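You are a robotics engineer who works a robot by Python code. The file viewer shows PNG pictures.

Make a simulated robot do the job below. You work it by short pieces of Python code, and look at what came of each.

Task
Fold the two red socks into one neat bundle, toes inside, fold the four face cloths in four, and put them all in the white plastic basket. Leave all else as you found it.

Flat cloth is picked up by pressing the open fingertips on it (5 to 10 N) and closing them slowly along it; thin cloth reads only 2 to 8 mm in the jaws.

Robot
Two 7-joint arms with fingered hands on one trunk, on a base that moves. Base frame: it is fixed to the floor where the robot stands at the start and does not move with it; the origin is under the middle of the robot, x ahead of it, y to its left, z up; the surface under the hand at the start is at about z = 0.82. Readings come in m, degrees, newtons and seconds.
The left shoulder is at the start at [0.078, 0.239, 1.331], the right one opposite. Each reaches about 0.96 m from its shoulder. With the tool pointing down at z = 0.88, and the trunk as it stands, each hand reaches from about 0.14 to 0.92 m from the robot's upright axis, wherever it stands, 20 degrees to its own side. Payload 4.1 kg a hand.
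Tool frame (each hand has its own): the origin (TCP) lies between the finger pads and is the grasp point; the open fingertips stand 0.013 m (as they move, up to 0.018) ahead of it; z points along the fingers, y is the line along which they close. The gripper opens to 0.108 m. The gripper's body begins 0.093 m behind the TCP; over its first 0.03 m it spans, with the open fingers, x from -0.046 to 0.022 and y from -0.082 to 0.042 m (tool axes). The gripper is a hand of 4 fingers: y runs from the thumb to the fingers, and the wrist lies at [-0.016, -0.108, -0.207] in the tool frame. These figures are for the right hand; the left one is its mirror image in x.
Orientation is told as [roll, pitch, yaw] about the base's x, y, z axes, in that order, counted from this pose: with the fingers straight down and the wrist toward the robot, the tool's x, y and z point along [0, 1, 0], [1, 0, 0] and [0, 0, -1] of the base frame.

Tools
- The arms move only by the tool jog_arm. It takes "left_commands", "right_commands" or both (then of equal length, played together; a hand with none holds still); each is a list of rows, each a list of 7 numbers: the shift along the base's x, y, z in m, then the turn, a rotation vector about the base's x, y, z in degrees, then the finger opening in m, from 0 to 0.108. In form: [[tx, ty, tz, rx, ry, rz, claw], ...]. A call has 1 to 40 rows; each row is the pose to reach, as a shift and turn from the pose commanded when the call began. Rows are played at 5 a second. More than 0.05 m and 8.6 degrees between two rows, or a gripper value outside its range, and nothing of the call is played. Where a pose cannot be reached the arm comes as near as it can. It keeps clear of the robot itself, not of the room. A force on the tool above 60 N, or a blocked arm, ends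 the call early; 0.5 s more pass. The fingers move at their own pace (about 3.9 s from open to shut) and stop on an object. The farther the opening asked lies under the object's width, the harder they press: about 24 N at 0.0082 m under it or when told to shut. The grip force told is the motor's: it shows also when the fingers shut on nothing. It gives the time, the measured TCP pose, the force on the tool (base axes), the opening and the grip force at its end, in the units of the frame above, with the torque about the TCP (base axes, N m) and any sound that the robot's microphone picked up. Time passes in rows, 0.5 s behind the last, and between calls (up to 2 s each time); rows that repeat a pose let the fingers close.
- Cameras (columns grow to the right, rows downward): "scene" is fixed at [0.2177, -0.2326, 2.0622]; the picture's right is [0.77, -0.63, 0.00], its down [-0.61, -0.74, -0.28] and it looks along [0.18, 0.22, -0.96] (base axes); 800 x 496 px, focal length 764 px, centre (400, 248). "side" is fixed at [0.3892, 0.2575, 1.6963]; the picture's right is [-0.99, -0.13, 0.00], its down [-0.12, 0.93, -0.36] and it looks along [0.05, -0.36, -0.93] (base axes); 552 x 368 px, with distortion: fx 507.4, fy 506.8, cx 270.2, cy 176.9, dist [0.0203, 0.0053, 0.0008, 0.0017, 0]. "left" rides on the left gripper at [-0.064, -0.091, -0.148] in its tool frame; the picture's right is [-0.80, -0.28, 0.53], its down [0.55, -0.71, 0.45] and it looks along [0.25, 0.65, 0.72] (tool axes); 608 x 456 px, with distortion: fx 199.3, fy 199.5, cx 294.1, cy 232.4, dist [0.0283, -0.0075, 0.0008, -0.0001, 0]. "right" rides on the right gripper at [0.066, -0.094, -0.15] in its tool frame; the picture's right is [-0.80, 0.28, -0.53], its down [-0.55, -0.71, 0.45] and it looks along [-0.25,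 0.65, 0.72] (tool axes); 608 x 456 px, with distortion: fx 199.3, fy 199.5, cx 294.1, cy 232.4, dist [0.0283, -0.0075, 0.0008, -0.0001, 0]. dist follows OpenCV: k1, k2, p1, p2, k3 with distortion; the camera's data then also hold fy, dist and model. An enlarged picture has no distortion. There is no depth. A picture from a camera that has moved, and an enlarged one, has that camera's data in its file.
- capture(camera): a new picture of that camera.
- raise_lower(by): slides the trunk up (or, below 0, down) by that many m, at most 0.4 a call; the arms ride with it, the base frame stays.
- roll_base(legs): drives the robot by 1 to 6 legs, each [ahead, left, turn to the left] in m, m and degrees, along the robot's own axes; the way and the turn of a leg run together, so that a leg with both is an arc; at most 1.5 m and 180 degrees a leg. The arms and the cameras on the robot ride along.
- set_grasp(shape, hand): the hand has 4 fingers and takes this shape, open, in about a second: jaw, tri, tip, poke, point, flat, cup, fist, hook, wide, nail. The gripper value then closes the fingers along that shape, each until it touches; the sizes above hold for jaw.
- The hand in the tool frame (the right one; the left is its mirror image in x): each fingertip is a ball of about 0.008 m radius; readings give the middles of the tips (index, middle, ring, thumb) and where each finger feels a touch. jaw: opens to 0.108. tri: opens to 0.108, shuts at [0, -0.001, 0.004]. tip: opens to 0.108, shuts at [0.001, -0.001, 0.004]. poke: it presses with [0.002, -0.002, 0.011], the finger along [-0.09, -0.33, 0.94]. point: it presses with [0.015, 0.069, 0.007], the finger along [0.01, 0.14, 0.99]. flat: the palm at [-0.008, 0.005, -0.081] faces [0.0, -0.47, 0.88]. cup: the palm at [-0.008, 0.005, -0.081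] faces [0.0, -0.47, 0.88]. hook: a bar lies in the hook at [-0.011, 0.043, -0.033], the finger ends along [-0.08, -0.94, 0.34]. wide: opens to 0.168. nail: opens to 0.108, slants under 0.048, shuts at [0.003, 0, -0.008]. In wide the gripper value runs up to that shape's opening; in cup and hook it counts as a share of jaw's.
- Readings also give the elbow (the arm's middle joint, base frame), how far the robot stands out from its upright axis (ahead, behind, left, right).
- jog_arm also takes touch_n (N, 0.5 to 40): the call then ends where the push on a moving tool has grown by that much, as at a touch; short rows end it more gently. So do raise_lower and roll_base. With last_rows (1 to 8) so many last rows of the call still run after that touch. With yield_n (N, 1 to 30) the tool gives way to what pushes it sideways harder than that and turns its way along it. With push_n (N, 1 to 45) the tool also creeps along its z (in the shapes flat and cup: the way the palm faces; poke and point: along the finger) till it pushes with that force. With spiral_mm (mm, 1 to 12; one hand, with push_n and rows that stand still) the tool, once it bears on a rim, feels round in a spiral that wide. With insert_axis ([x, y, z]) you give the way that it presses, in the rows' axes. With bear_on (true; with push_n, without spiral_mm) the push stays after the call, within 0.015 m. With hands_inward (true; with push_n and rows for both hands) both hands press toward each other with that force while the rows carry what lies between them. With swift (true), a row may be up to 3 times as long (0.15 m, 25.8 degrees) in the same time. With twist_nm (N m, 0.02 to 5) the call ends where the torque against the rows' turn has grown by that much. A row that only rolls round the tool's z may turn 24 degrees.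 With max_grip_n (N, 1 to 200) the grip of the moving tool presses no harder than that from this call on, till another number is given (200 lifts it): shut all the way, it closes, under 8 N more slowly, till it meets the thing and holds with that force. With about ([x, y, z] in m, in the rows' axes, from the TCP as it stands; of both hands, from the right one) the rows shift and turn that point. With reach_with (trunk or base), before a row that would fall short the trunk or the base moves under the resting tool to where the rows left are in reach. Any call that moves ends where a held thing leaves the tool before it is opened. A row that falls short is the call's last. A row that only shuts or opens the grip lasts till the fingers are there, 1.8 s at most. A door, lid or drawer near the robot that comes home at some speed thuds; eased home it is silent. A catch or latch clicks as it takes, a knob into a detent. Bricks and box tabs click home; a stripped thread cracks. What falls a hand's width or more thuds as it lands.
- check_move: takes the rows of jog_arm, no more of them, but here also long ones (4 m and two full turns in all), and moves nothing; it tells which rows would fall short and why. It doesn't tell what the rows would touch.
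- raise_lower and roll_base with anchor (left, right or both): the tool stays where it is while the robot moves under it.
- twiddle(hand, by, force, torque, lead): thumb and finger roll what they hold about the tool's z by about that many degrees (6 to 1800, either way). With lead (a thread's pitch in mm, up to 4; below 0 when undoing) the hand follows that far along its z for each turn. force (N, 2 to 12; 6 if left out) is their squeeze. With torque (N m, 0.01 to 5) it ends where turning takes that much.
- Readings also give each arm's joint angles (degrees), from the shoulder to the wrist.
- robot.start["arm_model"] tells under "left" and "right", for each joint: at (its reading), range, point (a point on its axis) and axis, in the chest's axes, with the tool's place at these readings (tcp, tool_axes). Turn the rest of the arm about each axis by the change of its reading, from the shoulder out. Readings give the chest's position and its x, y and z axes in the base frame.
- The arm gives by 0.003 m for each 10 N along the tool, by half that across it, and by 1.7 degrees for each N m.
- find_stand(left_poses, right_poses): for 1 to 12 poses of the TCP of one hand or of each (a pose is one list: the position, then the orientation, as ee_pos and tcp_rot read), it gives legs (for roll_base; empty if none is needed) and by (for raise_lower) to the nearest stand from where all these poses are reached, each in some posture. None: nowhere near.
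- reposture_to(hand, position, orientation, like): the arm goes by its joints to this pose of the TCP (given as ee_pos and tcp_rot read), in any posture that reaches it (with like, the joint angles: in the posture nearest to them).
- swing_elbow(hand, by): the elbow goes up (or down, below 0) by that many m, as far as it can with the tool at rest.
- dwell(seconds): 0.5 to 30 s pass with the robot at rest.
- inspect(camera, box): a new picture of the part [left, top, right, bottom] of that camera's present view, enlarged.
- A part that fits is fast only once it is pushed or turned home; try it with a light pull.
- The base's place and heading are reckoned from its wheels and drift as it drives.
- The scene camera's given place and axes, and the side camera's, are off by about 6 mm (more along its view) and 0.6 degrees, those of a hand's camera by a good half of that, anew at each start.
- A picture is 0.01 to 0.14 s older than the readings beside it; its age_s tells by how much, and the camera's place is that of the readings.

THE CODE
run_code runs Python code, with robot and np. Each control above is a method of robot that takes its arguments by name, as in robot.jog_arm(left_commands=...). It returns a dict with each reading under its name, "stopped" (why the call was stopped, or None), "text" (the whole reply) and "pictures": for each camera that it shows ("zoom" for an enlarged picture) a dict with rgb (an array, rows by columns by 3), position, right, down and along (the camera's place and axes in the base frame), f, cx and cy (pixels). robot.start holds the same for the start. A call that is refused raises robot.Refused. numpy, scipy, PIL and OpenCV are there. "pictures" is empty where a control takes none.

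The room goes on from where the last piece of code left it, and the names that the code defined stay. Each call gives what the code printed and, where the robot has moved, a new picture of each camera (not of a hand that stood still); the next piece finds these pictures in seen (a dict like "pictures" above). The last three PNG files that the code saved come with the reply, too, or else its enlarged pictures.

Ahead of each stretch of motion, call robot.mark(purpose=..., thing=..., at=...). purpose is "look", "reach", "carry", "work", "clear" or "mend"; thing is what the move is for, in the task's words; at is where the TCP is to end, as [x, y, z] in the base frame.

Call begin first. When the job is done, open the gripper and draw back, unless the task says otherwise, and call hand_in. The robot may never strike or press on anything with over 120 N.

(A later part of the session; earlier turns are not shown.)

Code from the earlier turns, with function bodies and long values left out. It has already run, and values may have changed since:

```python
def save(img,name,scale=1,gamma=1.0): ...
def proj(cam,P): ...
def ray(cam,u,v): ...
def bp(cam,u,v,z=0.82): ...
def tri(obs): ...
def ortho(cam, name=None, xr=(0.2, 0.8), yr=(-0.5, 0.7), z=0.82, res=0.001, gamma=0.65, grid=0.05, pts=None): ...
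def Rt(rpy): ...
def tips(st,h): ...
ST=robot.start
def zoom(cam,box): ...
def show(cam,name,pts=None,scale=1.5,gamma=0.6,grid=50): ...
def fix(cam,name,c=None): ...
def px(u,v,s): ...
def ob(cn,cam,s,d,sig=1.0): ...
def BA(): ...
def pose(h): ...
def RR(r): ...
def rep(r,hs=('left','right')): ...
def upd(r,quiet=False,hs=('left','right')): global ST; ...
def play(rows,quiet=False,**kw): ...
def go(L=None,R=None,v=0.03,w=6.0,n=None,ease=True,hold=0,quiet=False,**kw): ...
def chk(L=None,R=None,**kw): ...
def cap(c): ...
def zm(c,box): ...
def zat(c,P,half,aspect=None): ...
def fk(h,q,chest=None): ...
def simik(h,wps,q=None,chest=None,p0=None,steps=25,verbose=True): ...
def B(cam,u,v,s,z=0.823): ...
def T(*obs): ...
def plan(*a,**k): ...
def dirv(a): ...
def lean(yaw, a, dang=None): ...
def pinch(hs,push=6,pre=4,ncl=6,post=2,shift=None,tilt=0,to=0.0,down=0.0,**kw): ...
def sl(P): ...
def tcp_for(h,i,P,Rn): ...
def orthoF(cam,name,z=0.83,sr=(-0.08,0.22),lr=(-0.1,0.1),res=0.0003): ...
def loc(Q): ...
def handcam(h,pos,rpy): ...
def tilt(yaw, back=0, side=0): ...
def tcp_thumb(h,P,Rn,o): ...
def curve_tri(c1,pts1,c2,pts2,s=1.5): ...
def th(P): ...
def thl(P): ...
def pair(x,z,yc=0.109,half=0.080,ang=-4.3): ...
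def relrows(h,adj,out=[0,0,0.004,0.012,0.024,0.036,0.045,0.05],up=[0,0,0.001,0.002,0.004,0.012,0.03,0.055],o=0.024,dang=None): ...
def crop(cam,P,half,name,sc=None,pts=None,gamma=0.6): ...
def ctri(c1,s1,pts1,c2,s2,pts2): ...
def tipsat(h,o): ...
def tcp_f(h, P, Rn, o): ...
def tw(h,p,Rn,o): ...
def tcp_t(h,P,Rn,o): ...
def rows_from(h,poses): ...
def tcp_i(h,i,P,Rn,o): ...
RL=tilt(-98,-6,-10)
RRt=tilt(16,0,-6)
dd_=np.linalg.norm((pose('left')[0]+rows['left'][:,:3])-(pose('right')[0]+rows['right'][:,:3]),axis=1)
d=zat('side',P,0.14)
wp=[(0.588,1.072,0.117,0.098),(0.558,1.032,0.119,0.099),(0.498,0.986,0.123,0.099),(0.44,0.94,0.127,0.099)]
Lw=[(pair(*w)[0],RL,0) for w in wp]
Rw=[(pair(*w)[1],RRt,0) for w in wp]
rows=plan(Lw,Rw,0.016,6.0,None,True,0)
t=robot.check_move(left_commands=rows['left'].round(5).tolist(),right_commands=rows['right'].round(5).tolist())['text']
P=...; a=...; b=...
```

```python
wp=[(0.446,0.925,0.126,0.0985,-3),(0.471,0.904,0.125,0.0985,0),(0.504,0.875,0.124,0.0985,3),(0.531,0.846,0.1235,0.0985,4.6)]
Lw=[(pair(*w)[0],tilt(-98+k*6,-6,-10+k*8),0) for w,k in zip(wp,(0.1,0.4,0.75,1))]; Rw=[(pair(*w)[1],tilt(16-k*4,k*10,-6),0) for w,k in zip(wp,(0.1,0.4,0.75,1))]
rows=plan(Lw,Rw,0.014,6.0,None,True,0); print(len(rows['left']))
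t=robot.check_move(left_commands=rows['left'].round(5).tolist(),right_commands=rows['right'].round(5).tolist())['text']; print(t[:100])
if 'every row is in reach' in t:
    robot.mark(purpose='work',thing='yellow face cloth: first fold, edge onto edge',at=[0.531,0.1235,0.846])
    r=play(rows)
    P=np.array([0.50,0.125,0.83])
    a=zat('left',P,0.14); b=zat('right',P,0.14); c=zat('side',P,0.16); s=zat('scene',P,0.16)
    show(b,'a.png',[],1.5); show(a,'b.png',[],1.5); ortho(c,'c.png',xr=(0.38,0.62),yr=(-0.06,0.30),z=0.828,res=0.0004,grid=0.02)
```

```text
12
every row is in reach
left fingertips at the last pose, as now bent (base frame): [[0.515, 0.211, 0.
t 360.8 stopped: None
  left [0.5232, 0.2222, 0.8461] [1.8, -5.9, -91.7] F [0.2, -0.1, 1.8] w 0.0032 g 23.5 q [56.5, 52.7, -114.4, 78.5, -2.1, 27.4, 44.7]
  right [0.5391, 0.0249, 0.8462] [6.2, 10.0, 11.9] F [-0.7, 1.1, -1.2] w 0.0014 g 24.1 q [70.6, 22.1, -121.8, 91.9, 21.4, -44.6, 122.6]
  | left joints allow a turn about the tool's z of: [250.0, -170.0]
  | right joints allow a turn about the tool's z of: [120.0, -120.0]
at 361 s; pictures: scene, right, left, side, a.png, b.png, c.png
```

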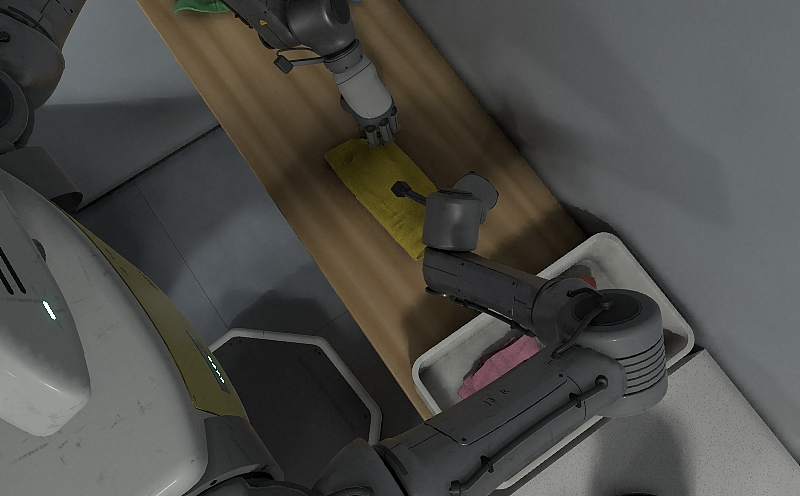

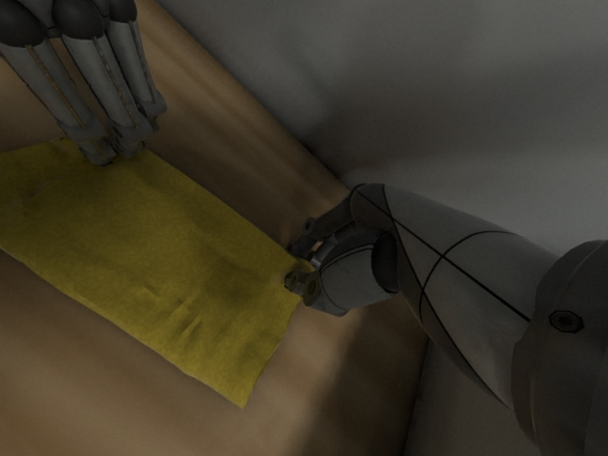

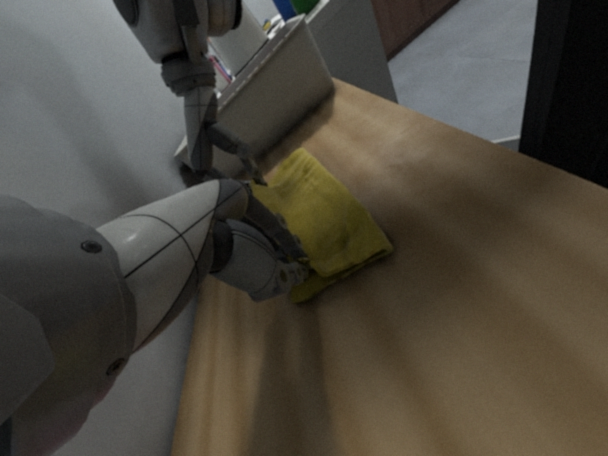

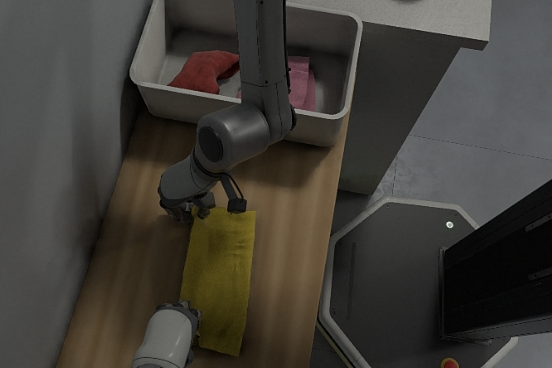

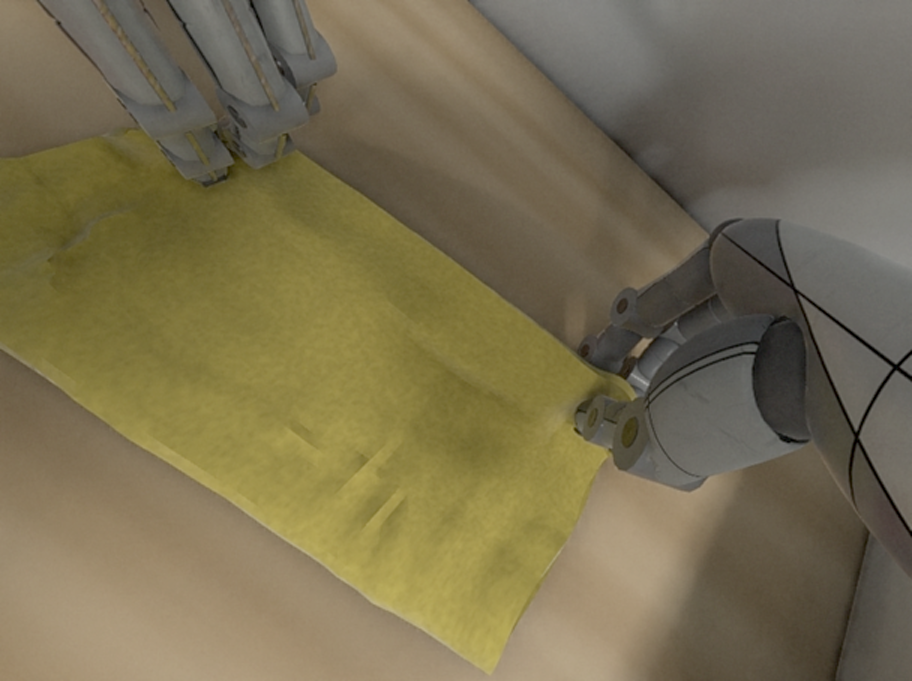

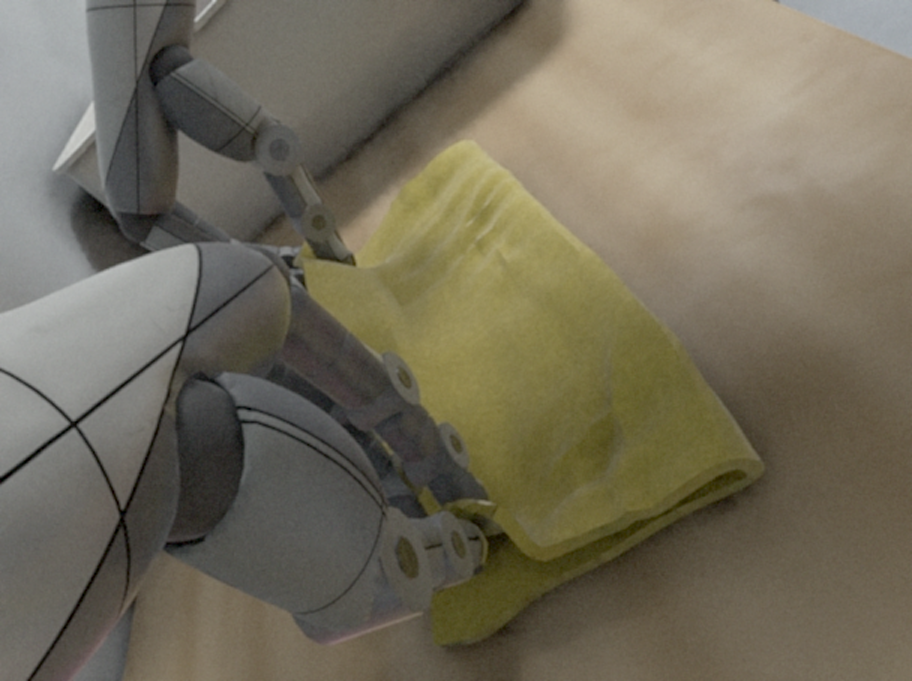

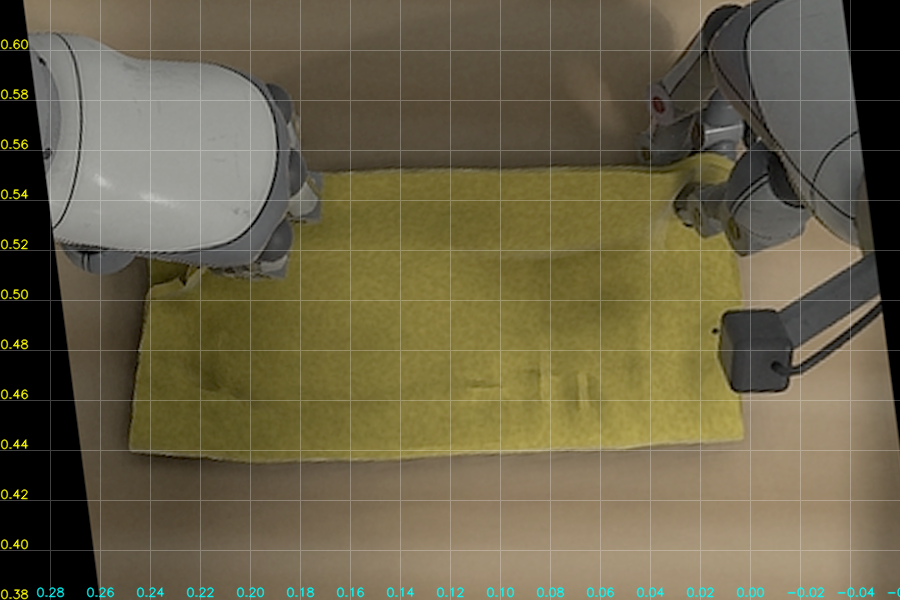

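```python
robot.mark(purpose='clear',thing='yellow face cloth: let go of the first fold',at=[0.56,0.124,0.9])
rl=relrows('left',[0.001,0.0,-0.003],dang=65)
rr=relrows('right',[0.0,0.0,-0.002],out=[0,0,0.006,0.015,0.026,0.034,0.038,0.038],dang=-15)
rr[2:,3:6]=np.outer([0,0.2,0.5,0.8,1,1,1,1],-14*np.cross([0,0,1],dirv(12)))
r=play({'left':rl,'right':rr})
P=np.array([0.50,0.125,0.83])
a=zat('left',P,0.14); b=zat('right',P,0.14); c=zat('side',P,0.16); s=zat('scene',P,0.16)
show(b,'a.png',[],1.5); show(a,'b.png',[],1.5); ortho(c,'c.png',xr=(0.38,0.62),yr=(-0.06,0.30),z=0.828,res=0.0004,grid=0.02)
```

```text
t 364.0 stopped: None
  left [0.5461, 0.2678, 0.8979] [1.8, -5.8, -91.7] F [0.4, -0.2, 1.1] w 0.0255 g 0.1 q [61.7, 58.6, -116.3, 79.3, -3.3, 33.8, 47.1]
  right [0.5763, 0.0148, 0.8995] [6.3, -3.7, 12.0] F [0.0, 0.1, -0.8] w 0.0234 g 0.0 q [70.3, 27.7, -119.0, 97.2, 5.3, -53.0, 128.0]
  | left joints allow a turn about the tool's z of: [250.0, -180.0]
  | right joints allow a turn about the tool's z of: [120.0, -360.0]
at 364 s; pictures: scene, right, left, side, a.png, b.png, c.png
```

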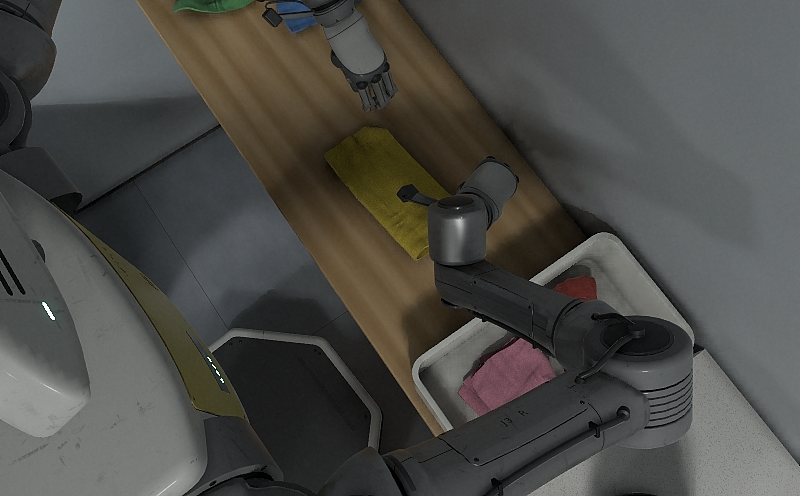

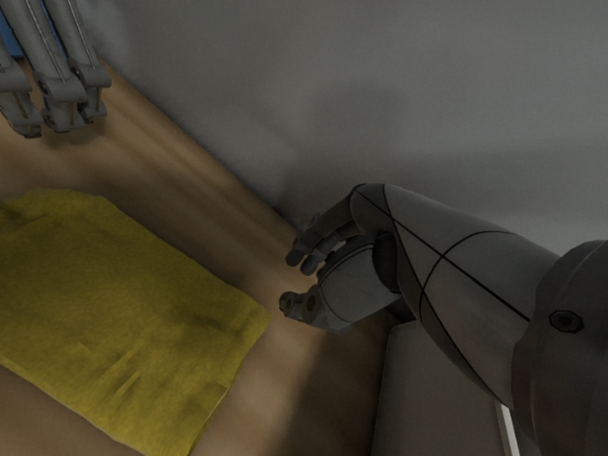

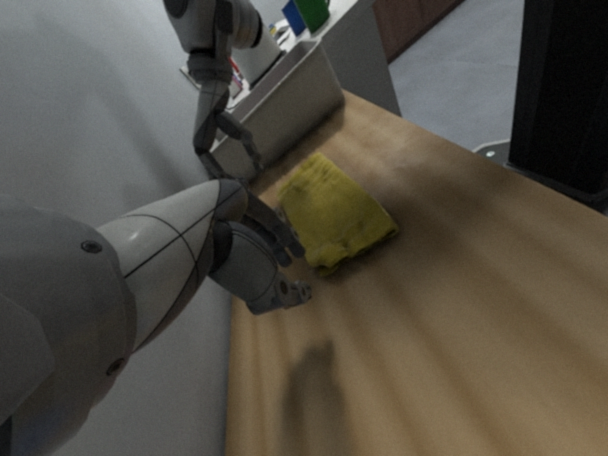

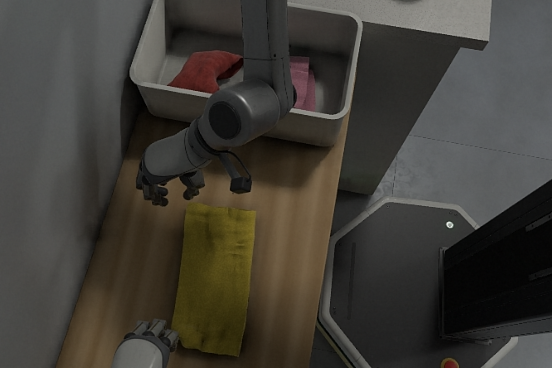

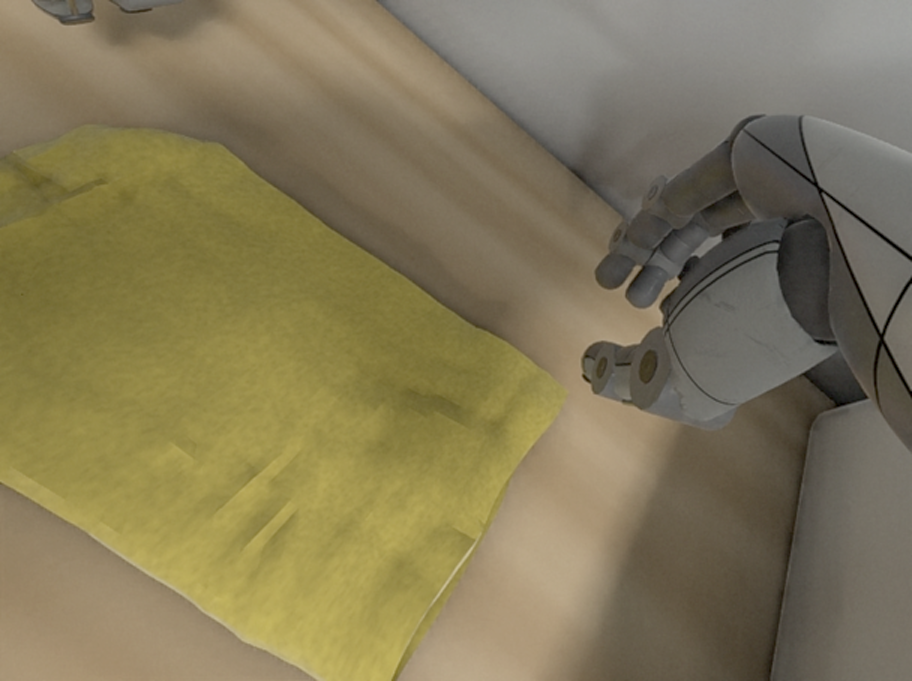

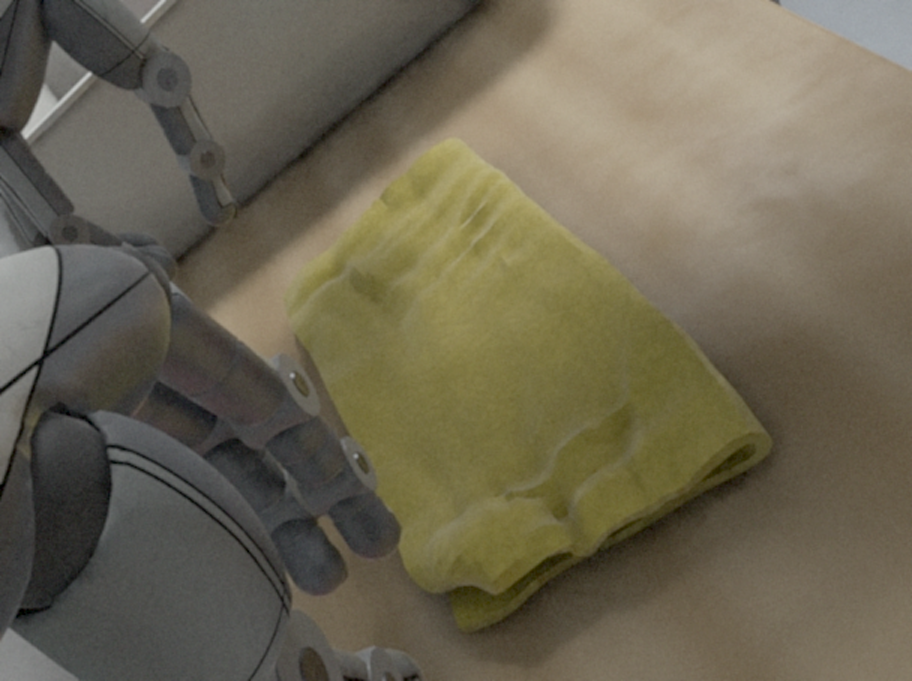

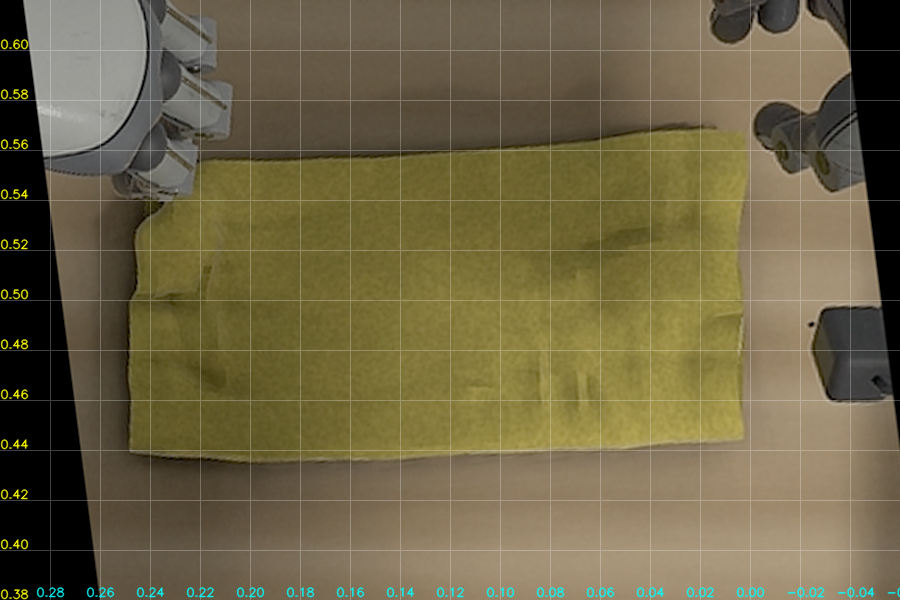

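```python
sc=cap('scene'); sd=cap('side')
show(sc,'a.png',scale=1.5); show(sd,'b.png',scale=2)
ortho(sc,'c.png',xr=(0.25,0.8),yr=(-0.45,0.8),res=0.001)
for h in ['left','right']: print(h,np.round(ST[h+'_ee_pos'],3),np.round(ST[h+'_tcp_rot'],1),ST[h+'_joint angles'])
```

```text
left [0.546 0.268 0.898] [  1.8  -5.8 -91.7] [61.7, 58.6, -116.3, 79.3, -3.3, 33.8, 47.1]
right [0.576 0.015 0.9  ] [ 6.3 -3.7 12. ] [70.3, 27.7, -119.0, 97.2, 5.3, -53.0, 128.0]
at 364 s; pictures: a.png, b.png, c.png
```

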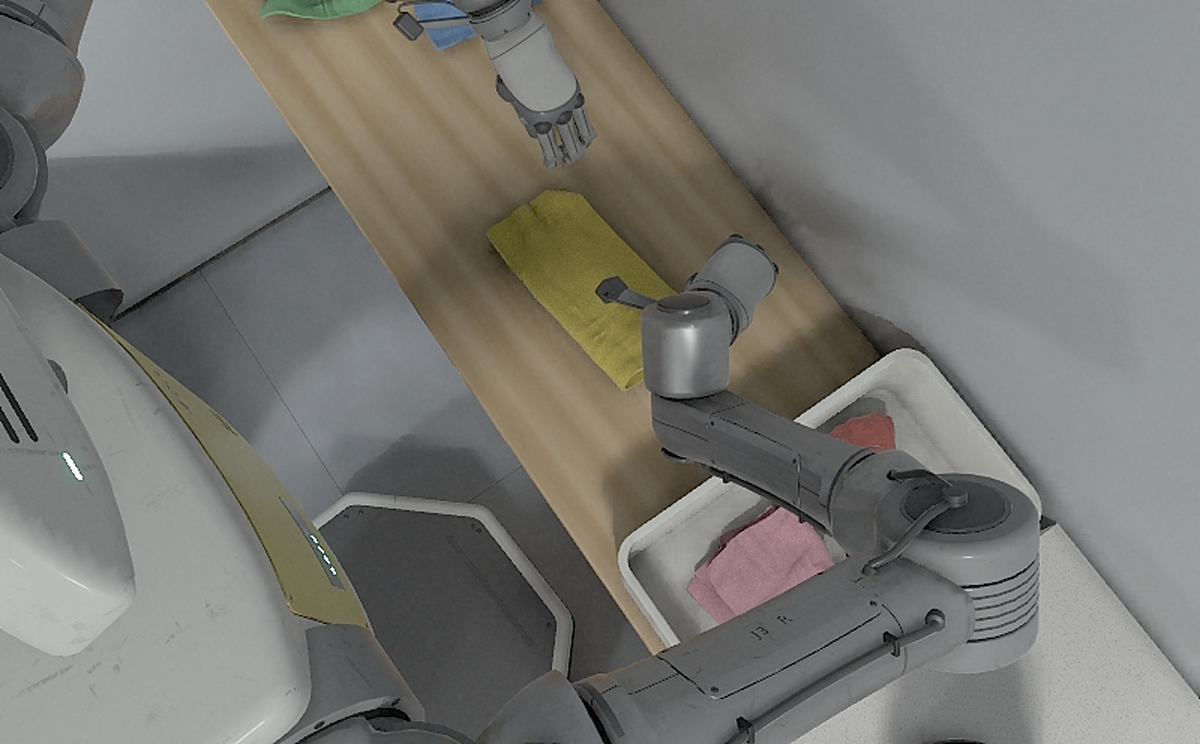

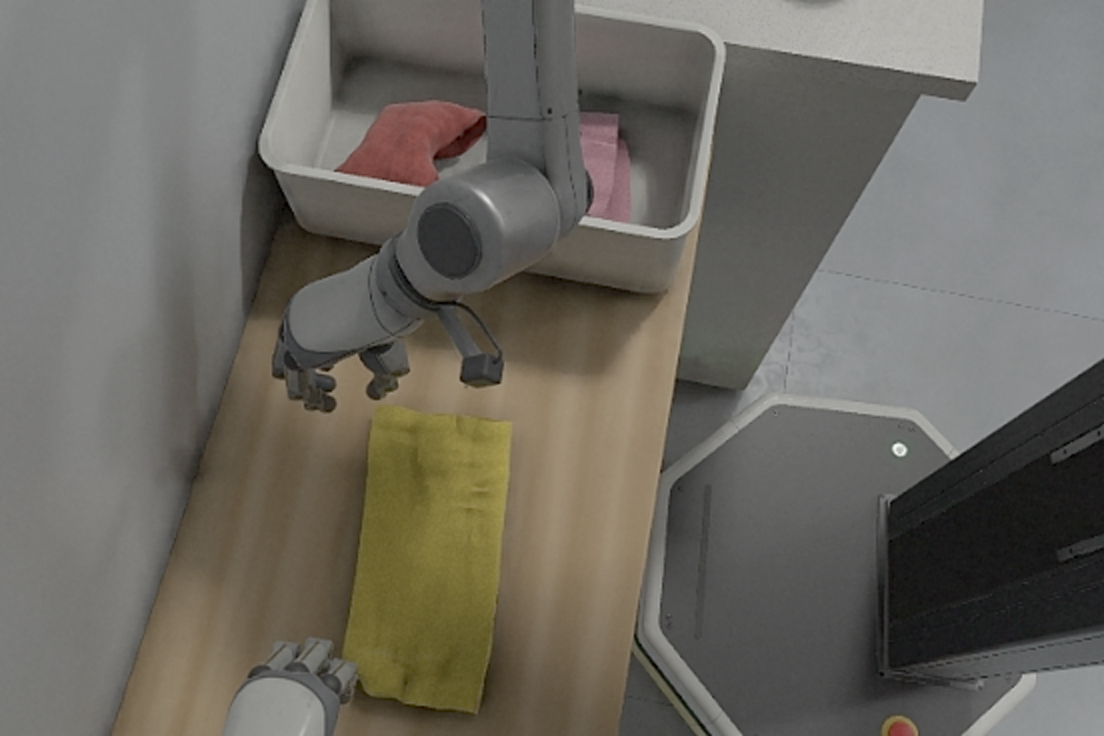

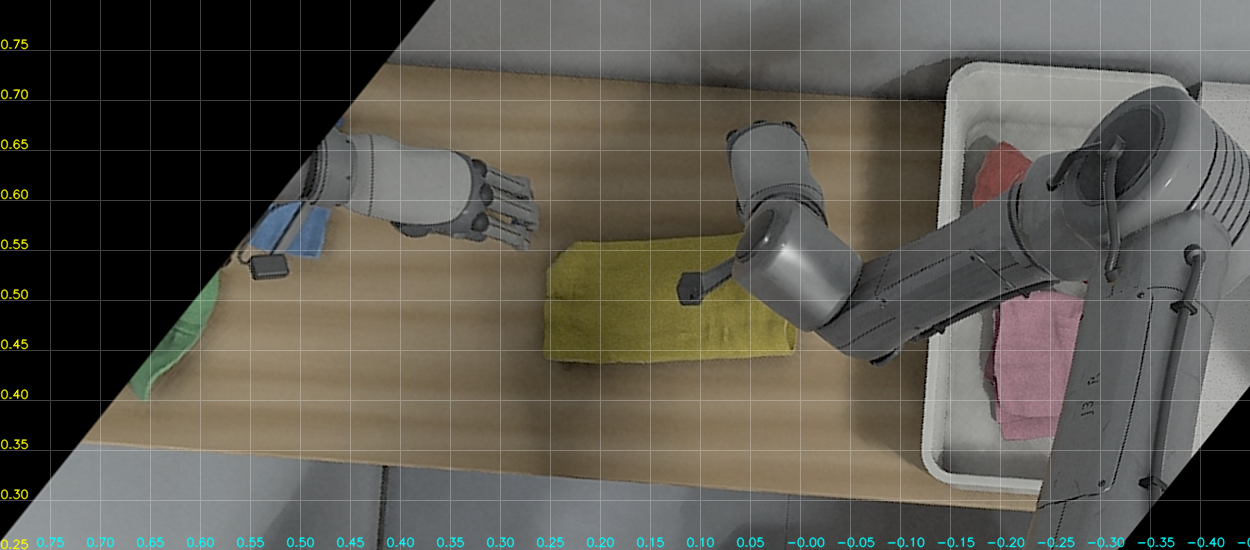

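```python
z1=zat('side',[0.5,0.125,0.825],0.15); show(z1,'a.png',scale=2,gamma=0.7)
z2=zat('scene',[0.45,-0.24,0.84],0.16); show(z2,'b.png',scale=1.5,gamma=0.8)
ortho(z1,'c.png',xr=(0.40,0.62),yr=(-0.04,0.29),z=0.826,res=0.0004,grid=0.02)
```

```text
at 364 s; pictures: a.png, b.png, c.png
```

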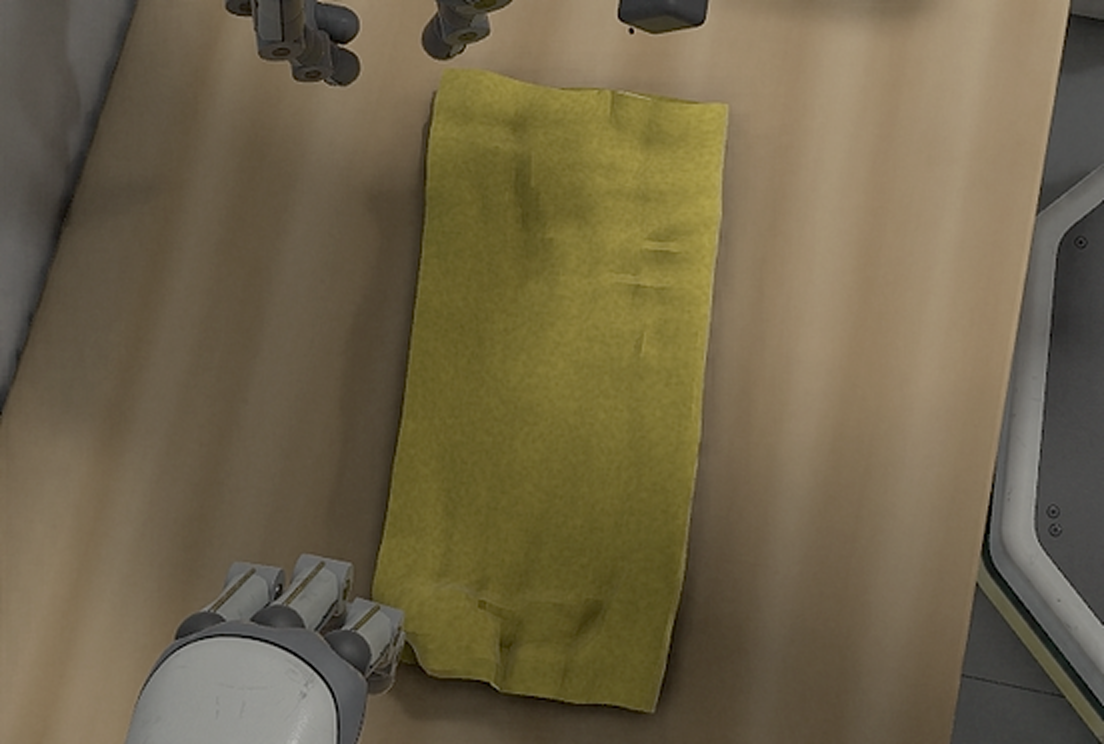

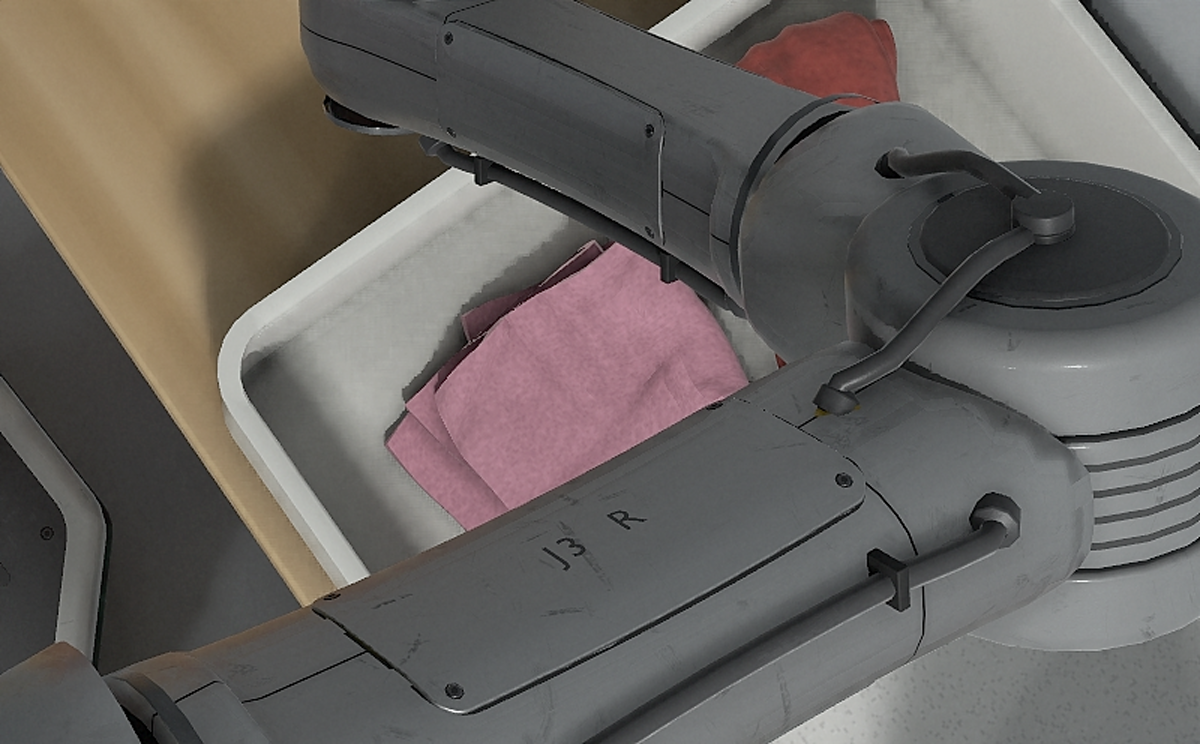

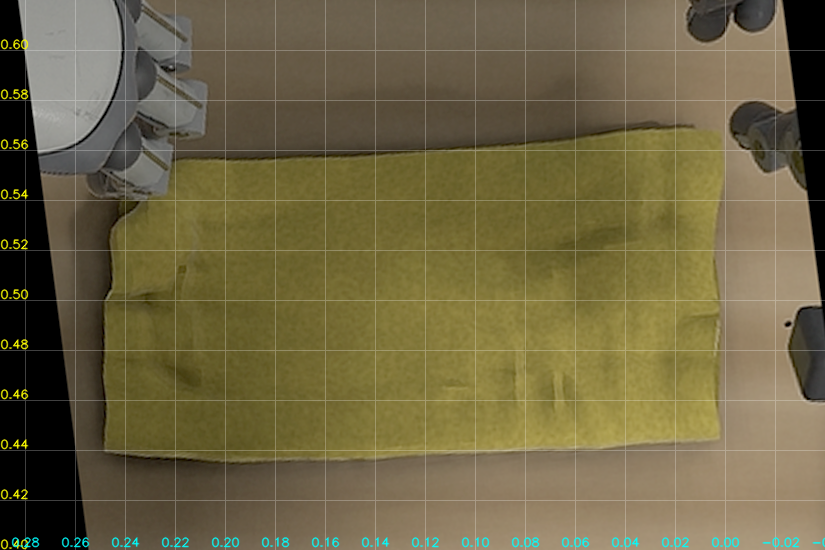

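```python
Lw=[([0.53,0.34,0.95],tilt(-55,-3,0),0.032),([0.50,0.45,0.99],lean(15,-4),0.032)]
Rw=[([0.54,0.06,0.915],lean(50,-2),0.06),([0.497,0.127,0.885],lean(91,-2),0.078),([0.497,0.127,0.852],lean(91,-2),0.078)]
simik('left',[(w[0],w[1]) for w in Lw]); q=simik('right',[(w[0],w[1]) for w in Rw])
simik('right',[([0.497,0.127,0.99],lean(91,-2)),([0.507,0.03,1.10],65),([0.495,-0.13,1.125],lean(25,8)),([0.47,-0.24,1.085],lean(0,10)),([0.362,-0.245,0.98],lean(-4,10)),([0.478,-0.25,0.87],lean(-4,3))],q=q)
print(tw('right',[0.497,0.127,0.836],lean(91,-2),0.078).round(4))
```

```text
left [0.53 0.34 0.95] err 0.000 q [  55.   76. -107.  101.    6.    7.   59.] elbow [0.268 0.577 1.385] wrist [0.475 0.447 1.151]
left [0.5  0.45 0.99] err 0.000 q [ 18.  84. -65. 120.   3. -48. 101.] elbow [0.147 0.615 1.358] wrist [0.378 0.434 1.189]
right [0.54  0.06  0.915] err 0.000 q [  79.   25. -126.   94.   -4.  -29.  112.] elbow [ 0.465 -0.285  1.348] wrist [ 0.478 -0.039  1.118]
right [0.497 0.127 0.885] err 0.000 q [  74.   17. -121.   75.  -18.    7.   93.] elbow [ 0.455 -0.239  1.303] wrist [0.515 0.012 1.088]
right [0.497 0.127 0.852] err 0.000 q [  69.   15. -120.   69.  -18.    8.   90.] elbow [ 0.443 -0.236  1.27 ] wrist [0.515 0.012 1.055]
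right [0.497 0.127 0.99 ] err 0.000 q [  88.   22. -123.   89.  -16.    4.  101.] elbow [ 0.476 -0.246  1.406] wrist [0.515 0.012 1.193]
right [0.507 0.03  1.1  ] err 0.000 q [ 106.   37. -133.  115.   -7.  -15.  116.] elbow [ 0.453 -0.308  1.55 ] wrist [ 0.476 -0.075  1.307]
right [ 0.495 -0.13   1.125] err 0.008 q [ 116.   50. -147.  135.   13.  -34.  126.] elbow [ 0.4   -0.379  1.616] wrist [ 0.431 -0.174  1.348]
right [ 0.47  -0.24   1.085] err 0.001 q [ 104.   66. -147.  139.   17.  -48.  127.] elbow [ 0.358 -0.481  1.559] wrist [ 0.399 -0.256  1.308]
right [ 0.362 -0.245  0.98 ] err 0.000 q [  79.   60. -147.  141.   -5.  -68.  141.] elbow [ 0.373 -0.495  1.426] wrist [ 0.29  -0.256  1.203]
right [ 0.478 -0.25   0.87 ] err 0.000 q [  70.   50. -139.  112.   -6.  -56.  146.] elbow [ 0.397 -0.456  1.356] wrist [ 0.38  -0.259  1.082]
[[0.4877 0.1739 0.8339]
 [0.5057 0.1743 0.8339]
 [0.5232 0.1745 0.8366]
 [0.4998 0.0792 0.8316]]
at 364 s; pictures: none, as the robot has not moved
```

```python
robot.mark(purpose='reach',thing='yellow face cloth (middle of the strip, for the second fold)',at=[0.497,0.127,0.836])
Lw=[([0.53,0.34,0.95],tilt(-55,-3,0),0.032),([0.505,0.43,0.985],lean(5,-4),0.032),([0.50,0.45,0.99],lean(15,-4),0.032)]
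Rw=[([0.54,0.06,0.915],lean(48,-2),0.06),([0.497,0.127,0.875],lean(90,-2),0.078),([0.497,0.127,0.845],lean(91,-2),0.078)]
r=go(L=Lw,R=Rw,v=0.025,w=6.5)
r=go(R=[([0.497,0.127,0.836],None,None)],n=3,hold=1)
print(tips(ST,'right').round(4))
show(cap('side'),'a.png',scale=2); show(cap('left'),'b.png',scale=2); show(cap('right'),'c.png',scale=2)
```

```text
t 368.1 stopped: None
  left [0.4987, 0.4503, 0.9903] [-0.3, -4.0, 15.1] F [0.7, -0.9, 0.3] w 0.0325 g 0.0 q [16.7, 84.1, -63.9, 120.6, 2.6, -48.3, 101.1]
  right [0.4962, 0.1264, 0.8447] [-0.1, -2.4, 91.0] F [-0.4, -2.0, 1.4] w 0.078 g 0.0 q [67.9, 14.8, -119.5, 69.1, -16.6, 7.6, 87.5]
  | left joints allow a turn about the tool's z of: [360.0, -100.0]
  | right joints allow a turn about the tool's z of: [170.0, -70.0]
t 369.1 stopped: None
  right [0.4972, 0.1271, 0.8381] [-0.2, -2.2, 90.9] F [-0.9, -1.3, 7.4] w 0.078 g 0.1 q [67.2, 14.0, -119.5, 67.4, -16.4, 8.2, 87.1]
  | right joints allow a turn about the tool's z of: [160.0, -60.0]
[[0.4881 0.1723 0.8344]
 [0.5063 0.1728 0.8361]
 [0.5239 0.1747 0.8401]
 [0.5034 0.0807 0.834 ]]
at 369 s; pictures: scene, right, left, side, a.png, b.png, c.png
```

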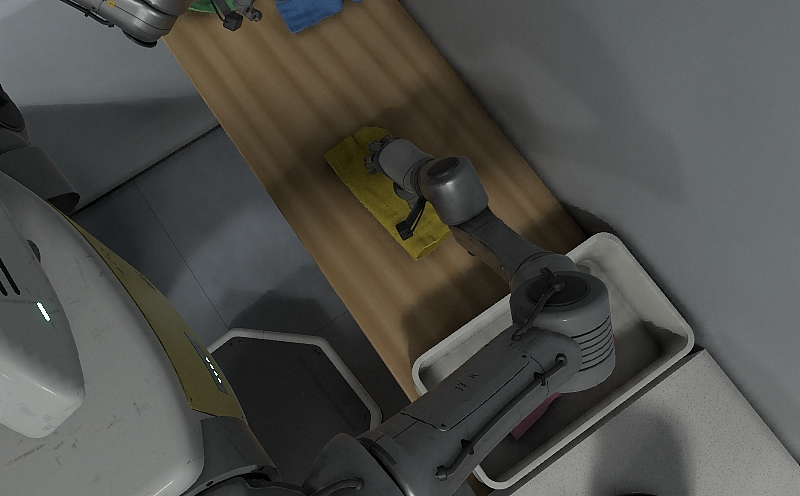

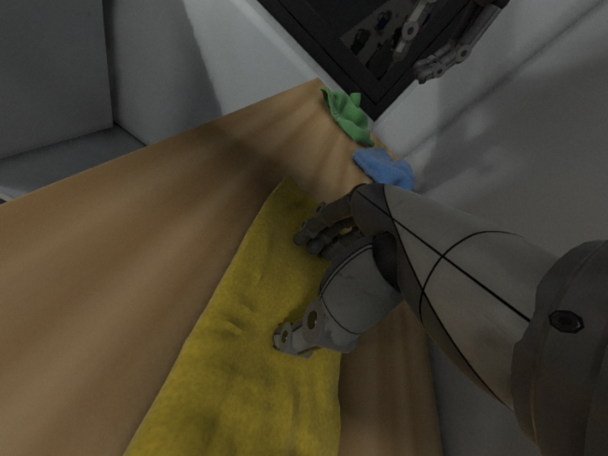

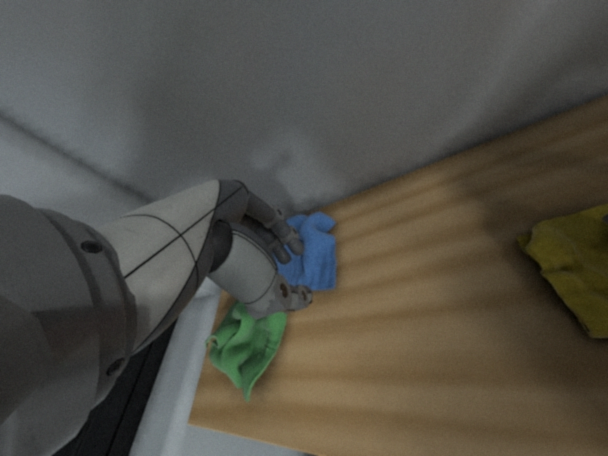

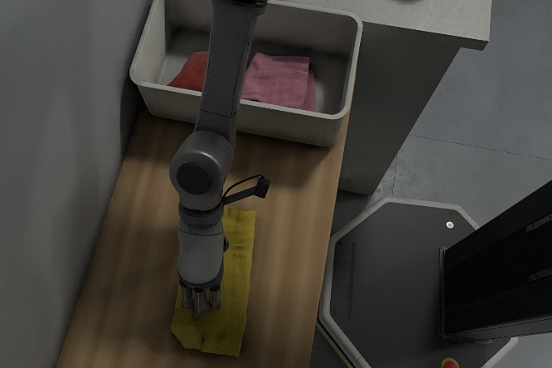

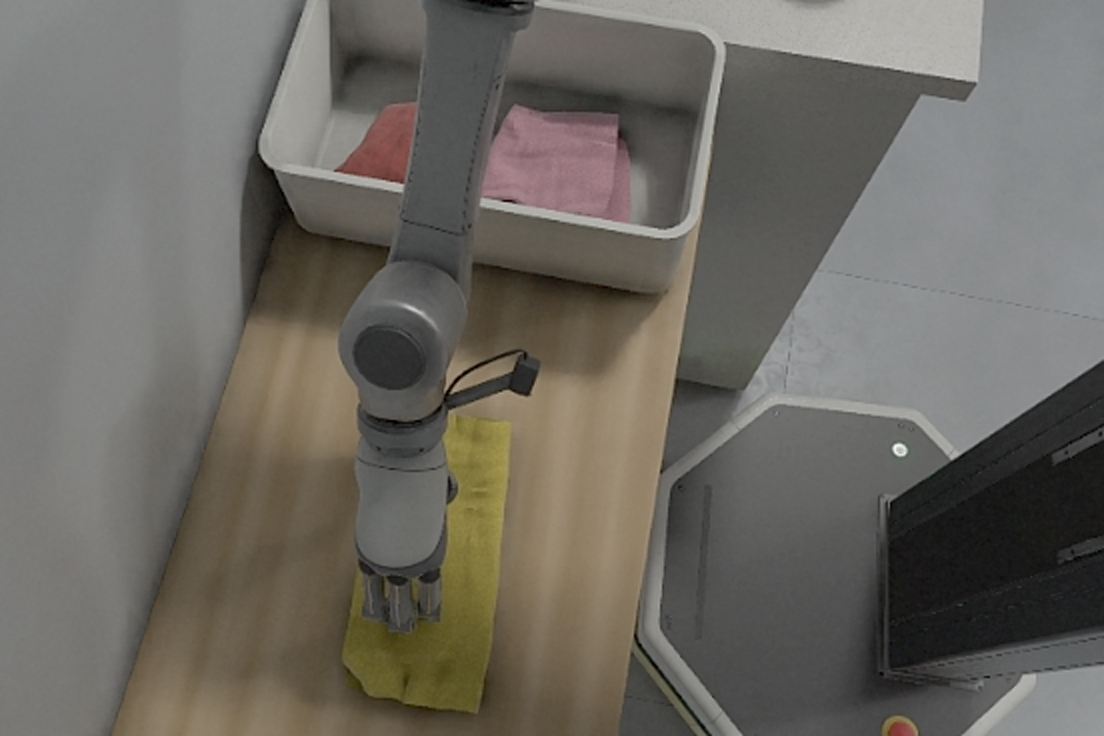

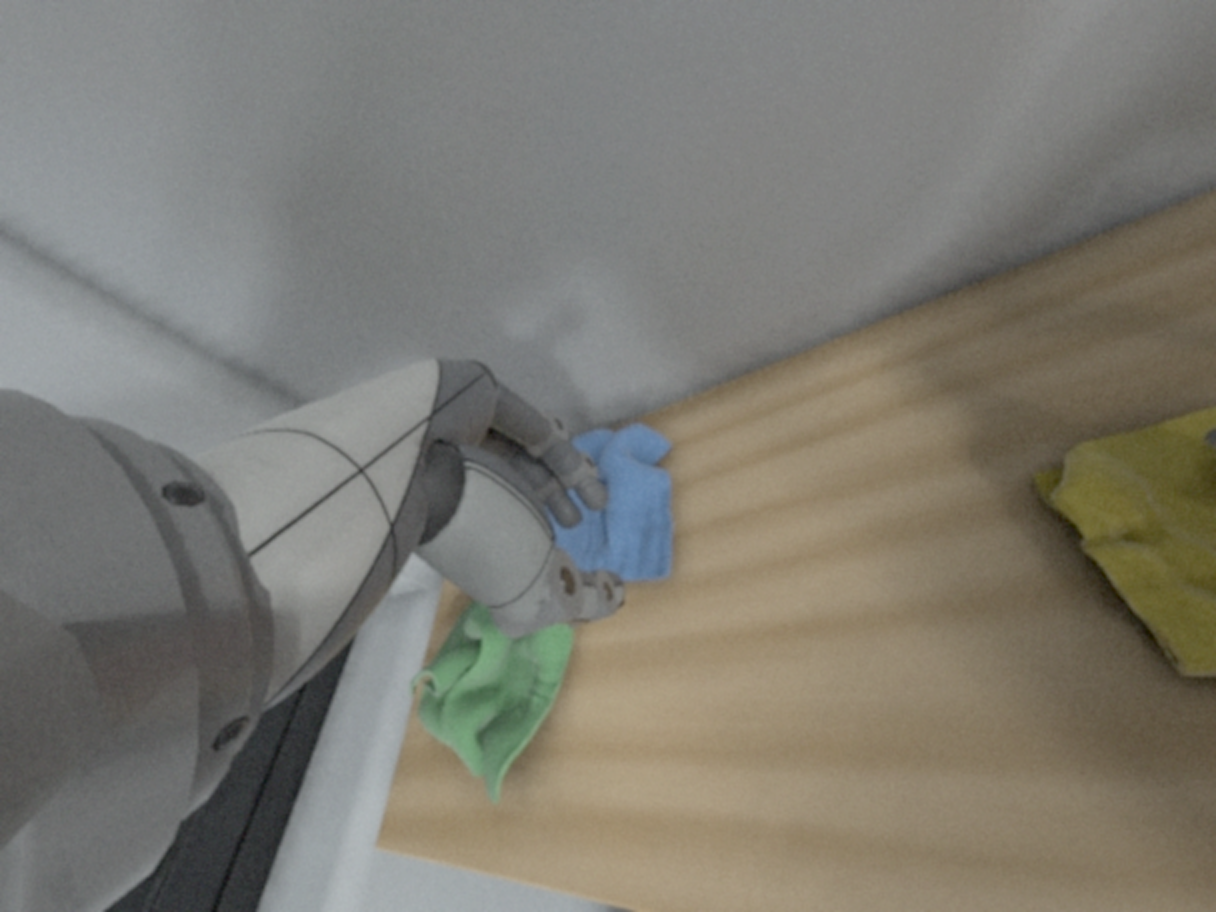

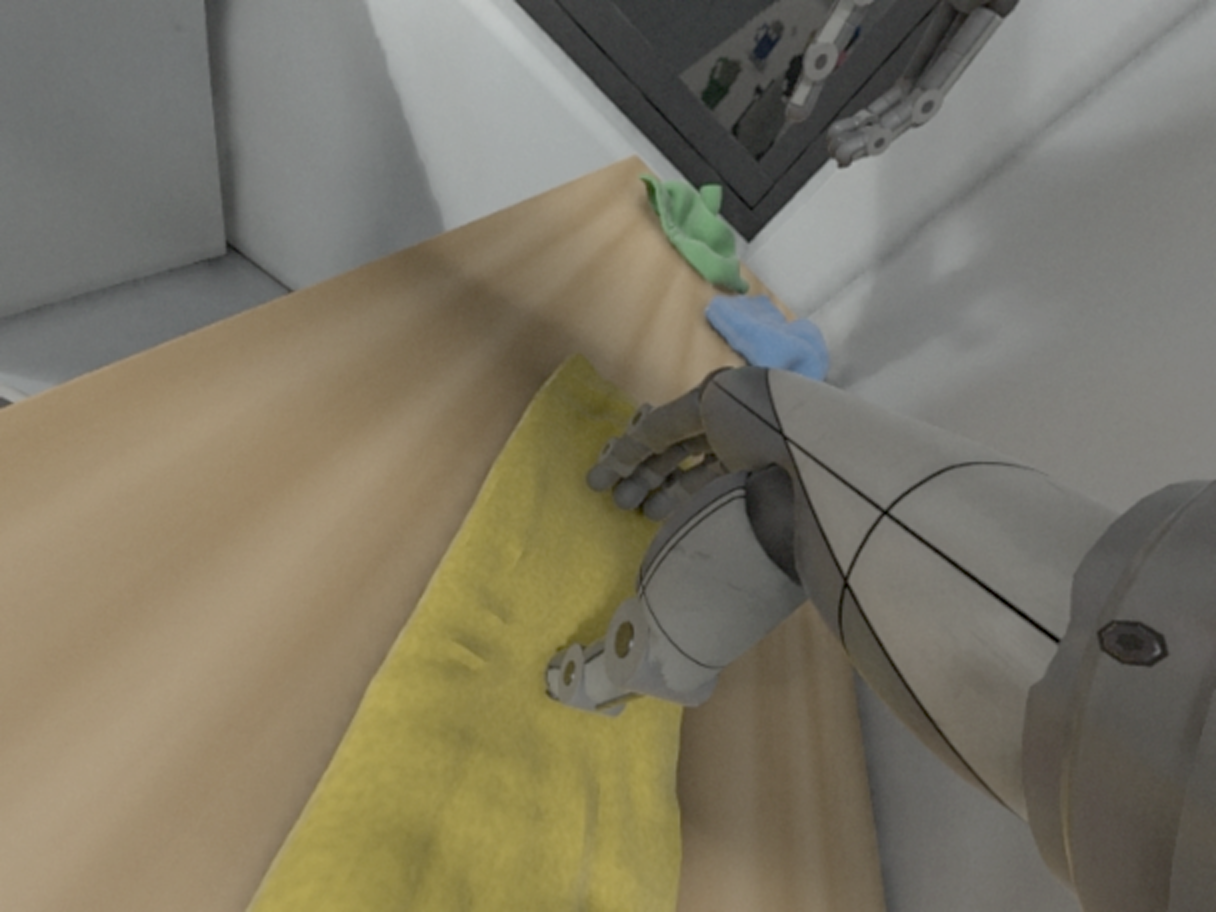

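```python
robot.mark(purpose='work',thing='yellow face cloth (pinch the middle)',at=[0.497,0.127,0.833])
r=pinch(['right'],push=8,pre=1,ncl=15,post=3)
print(tips(ST,'right').round(4))
show(cap('right'),'a.png',scale=2); show(zat('scene',[0.5,0.125,0.83],0.15),'b.png',scale=1.4);show(zat('side',[0.5,0.125,0.83],0.15),'c.png',scale=2)
```

```text
t 377.0 stopped: None
  right [0.4979, 0.129, 0.837] [-0.2, -2.7, 90.9] F [1.2, 3.0, 9.0] w 0.0109 g 24.4 q [66.5, 14.0, -118.8, 66.9, -16.4, 8.4, 86.3]
  | left_mean force: [-0.17, -0.5, 0.51]
  | right_mean force: [-0.33, 0.55, 7.66]
  | right joints allow a turn about the tool's z of: [160.0, -60.0]
[[0.4892 0.143  0.8338]
 [0.5073 0.1429 0.8334]
 [0.5245 0.1403 0.8371]
 [0.4973 0.1213 0.836 ]]
at 377 s; pictures: scene, right, side, a.png, b.png, c.png
```

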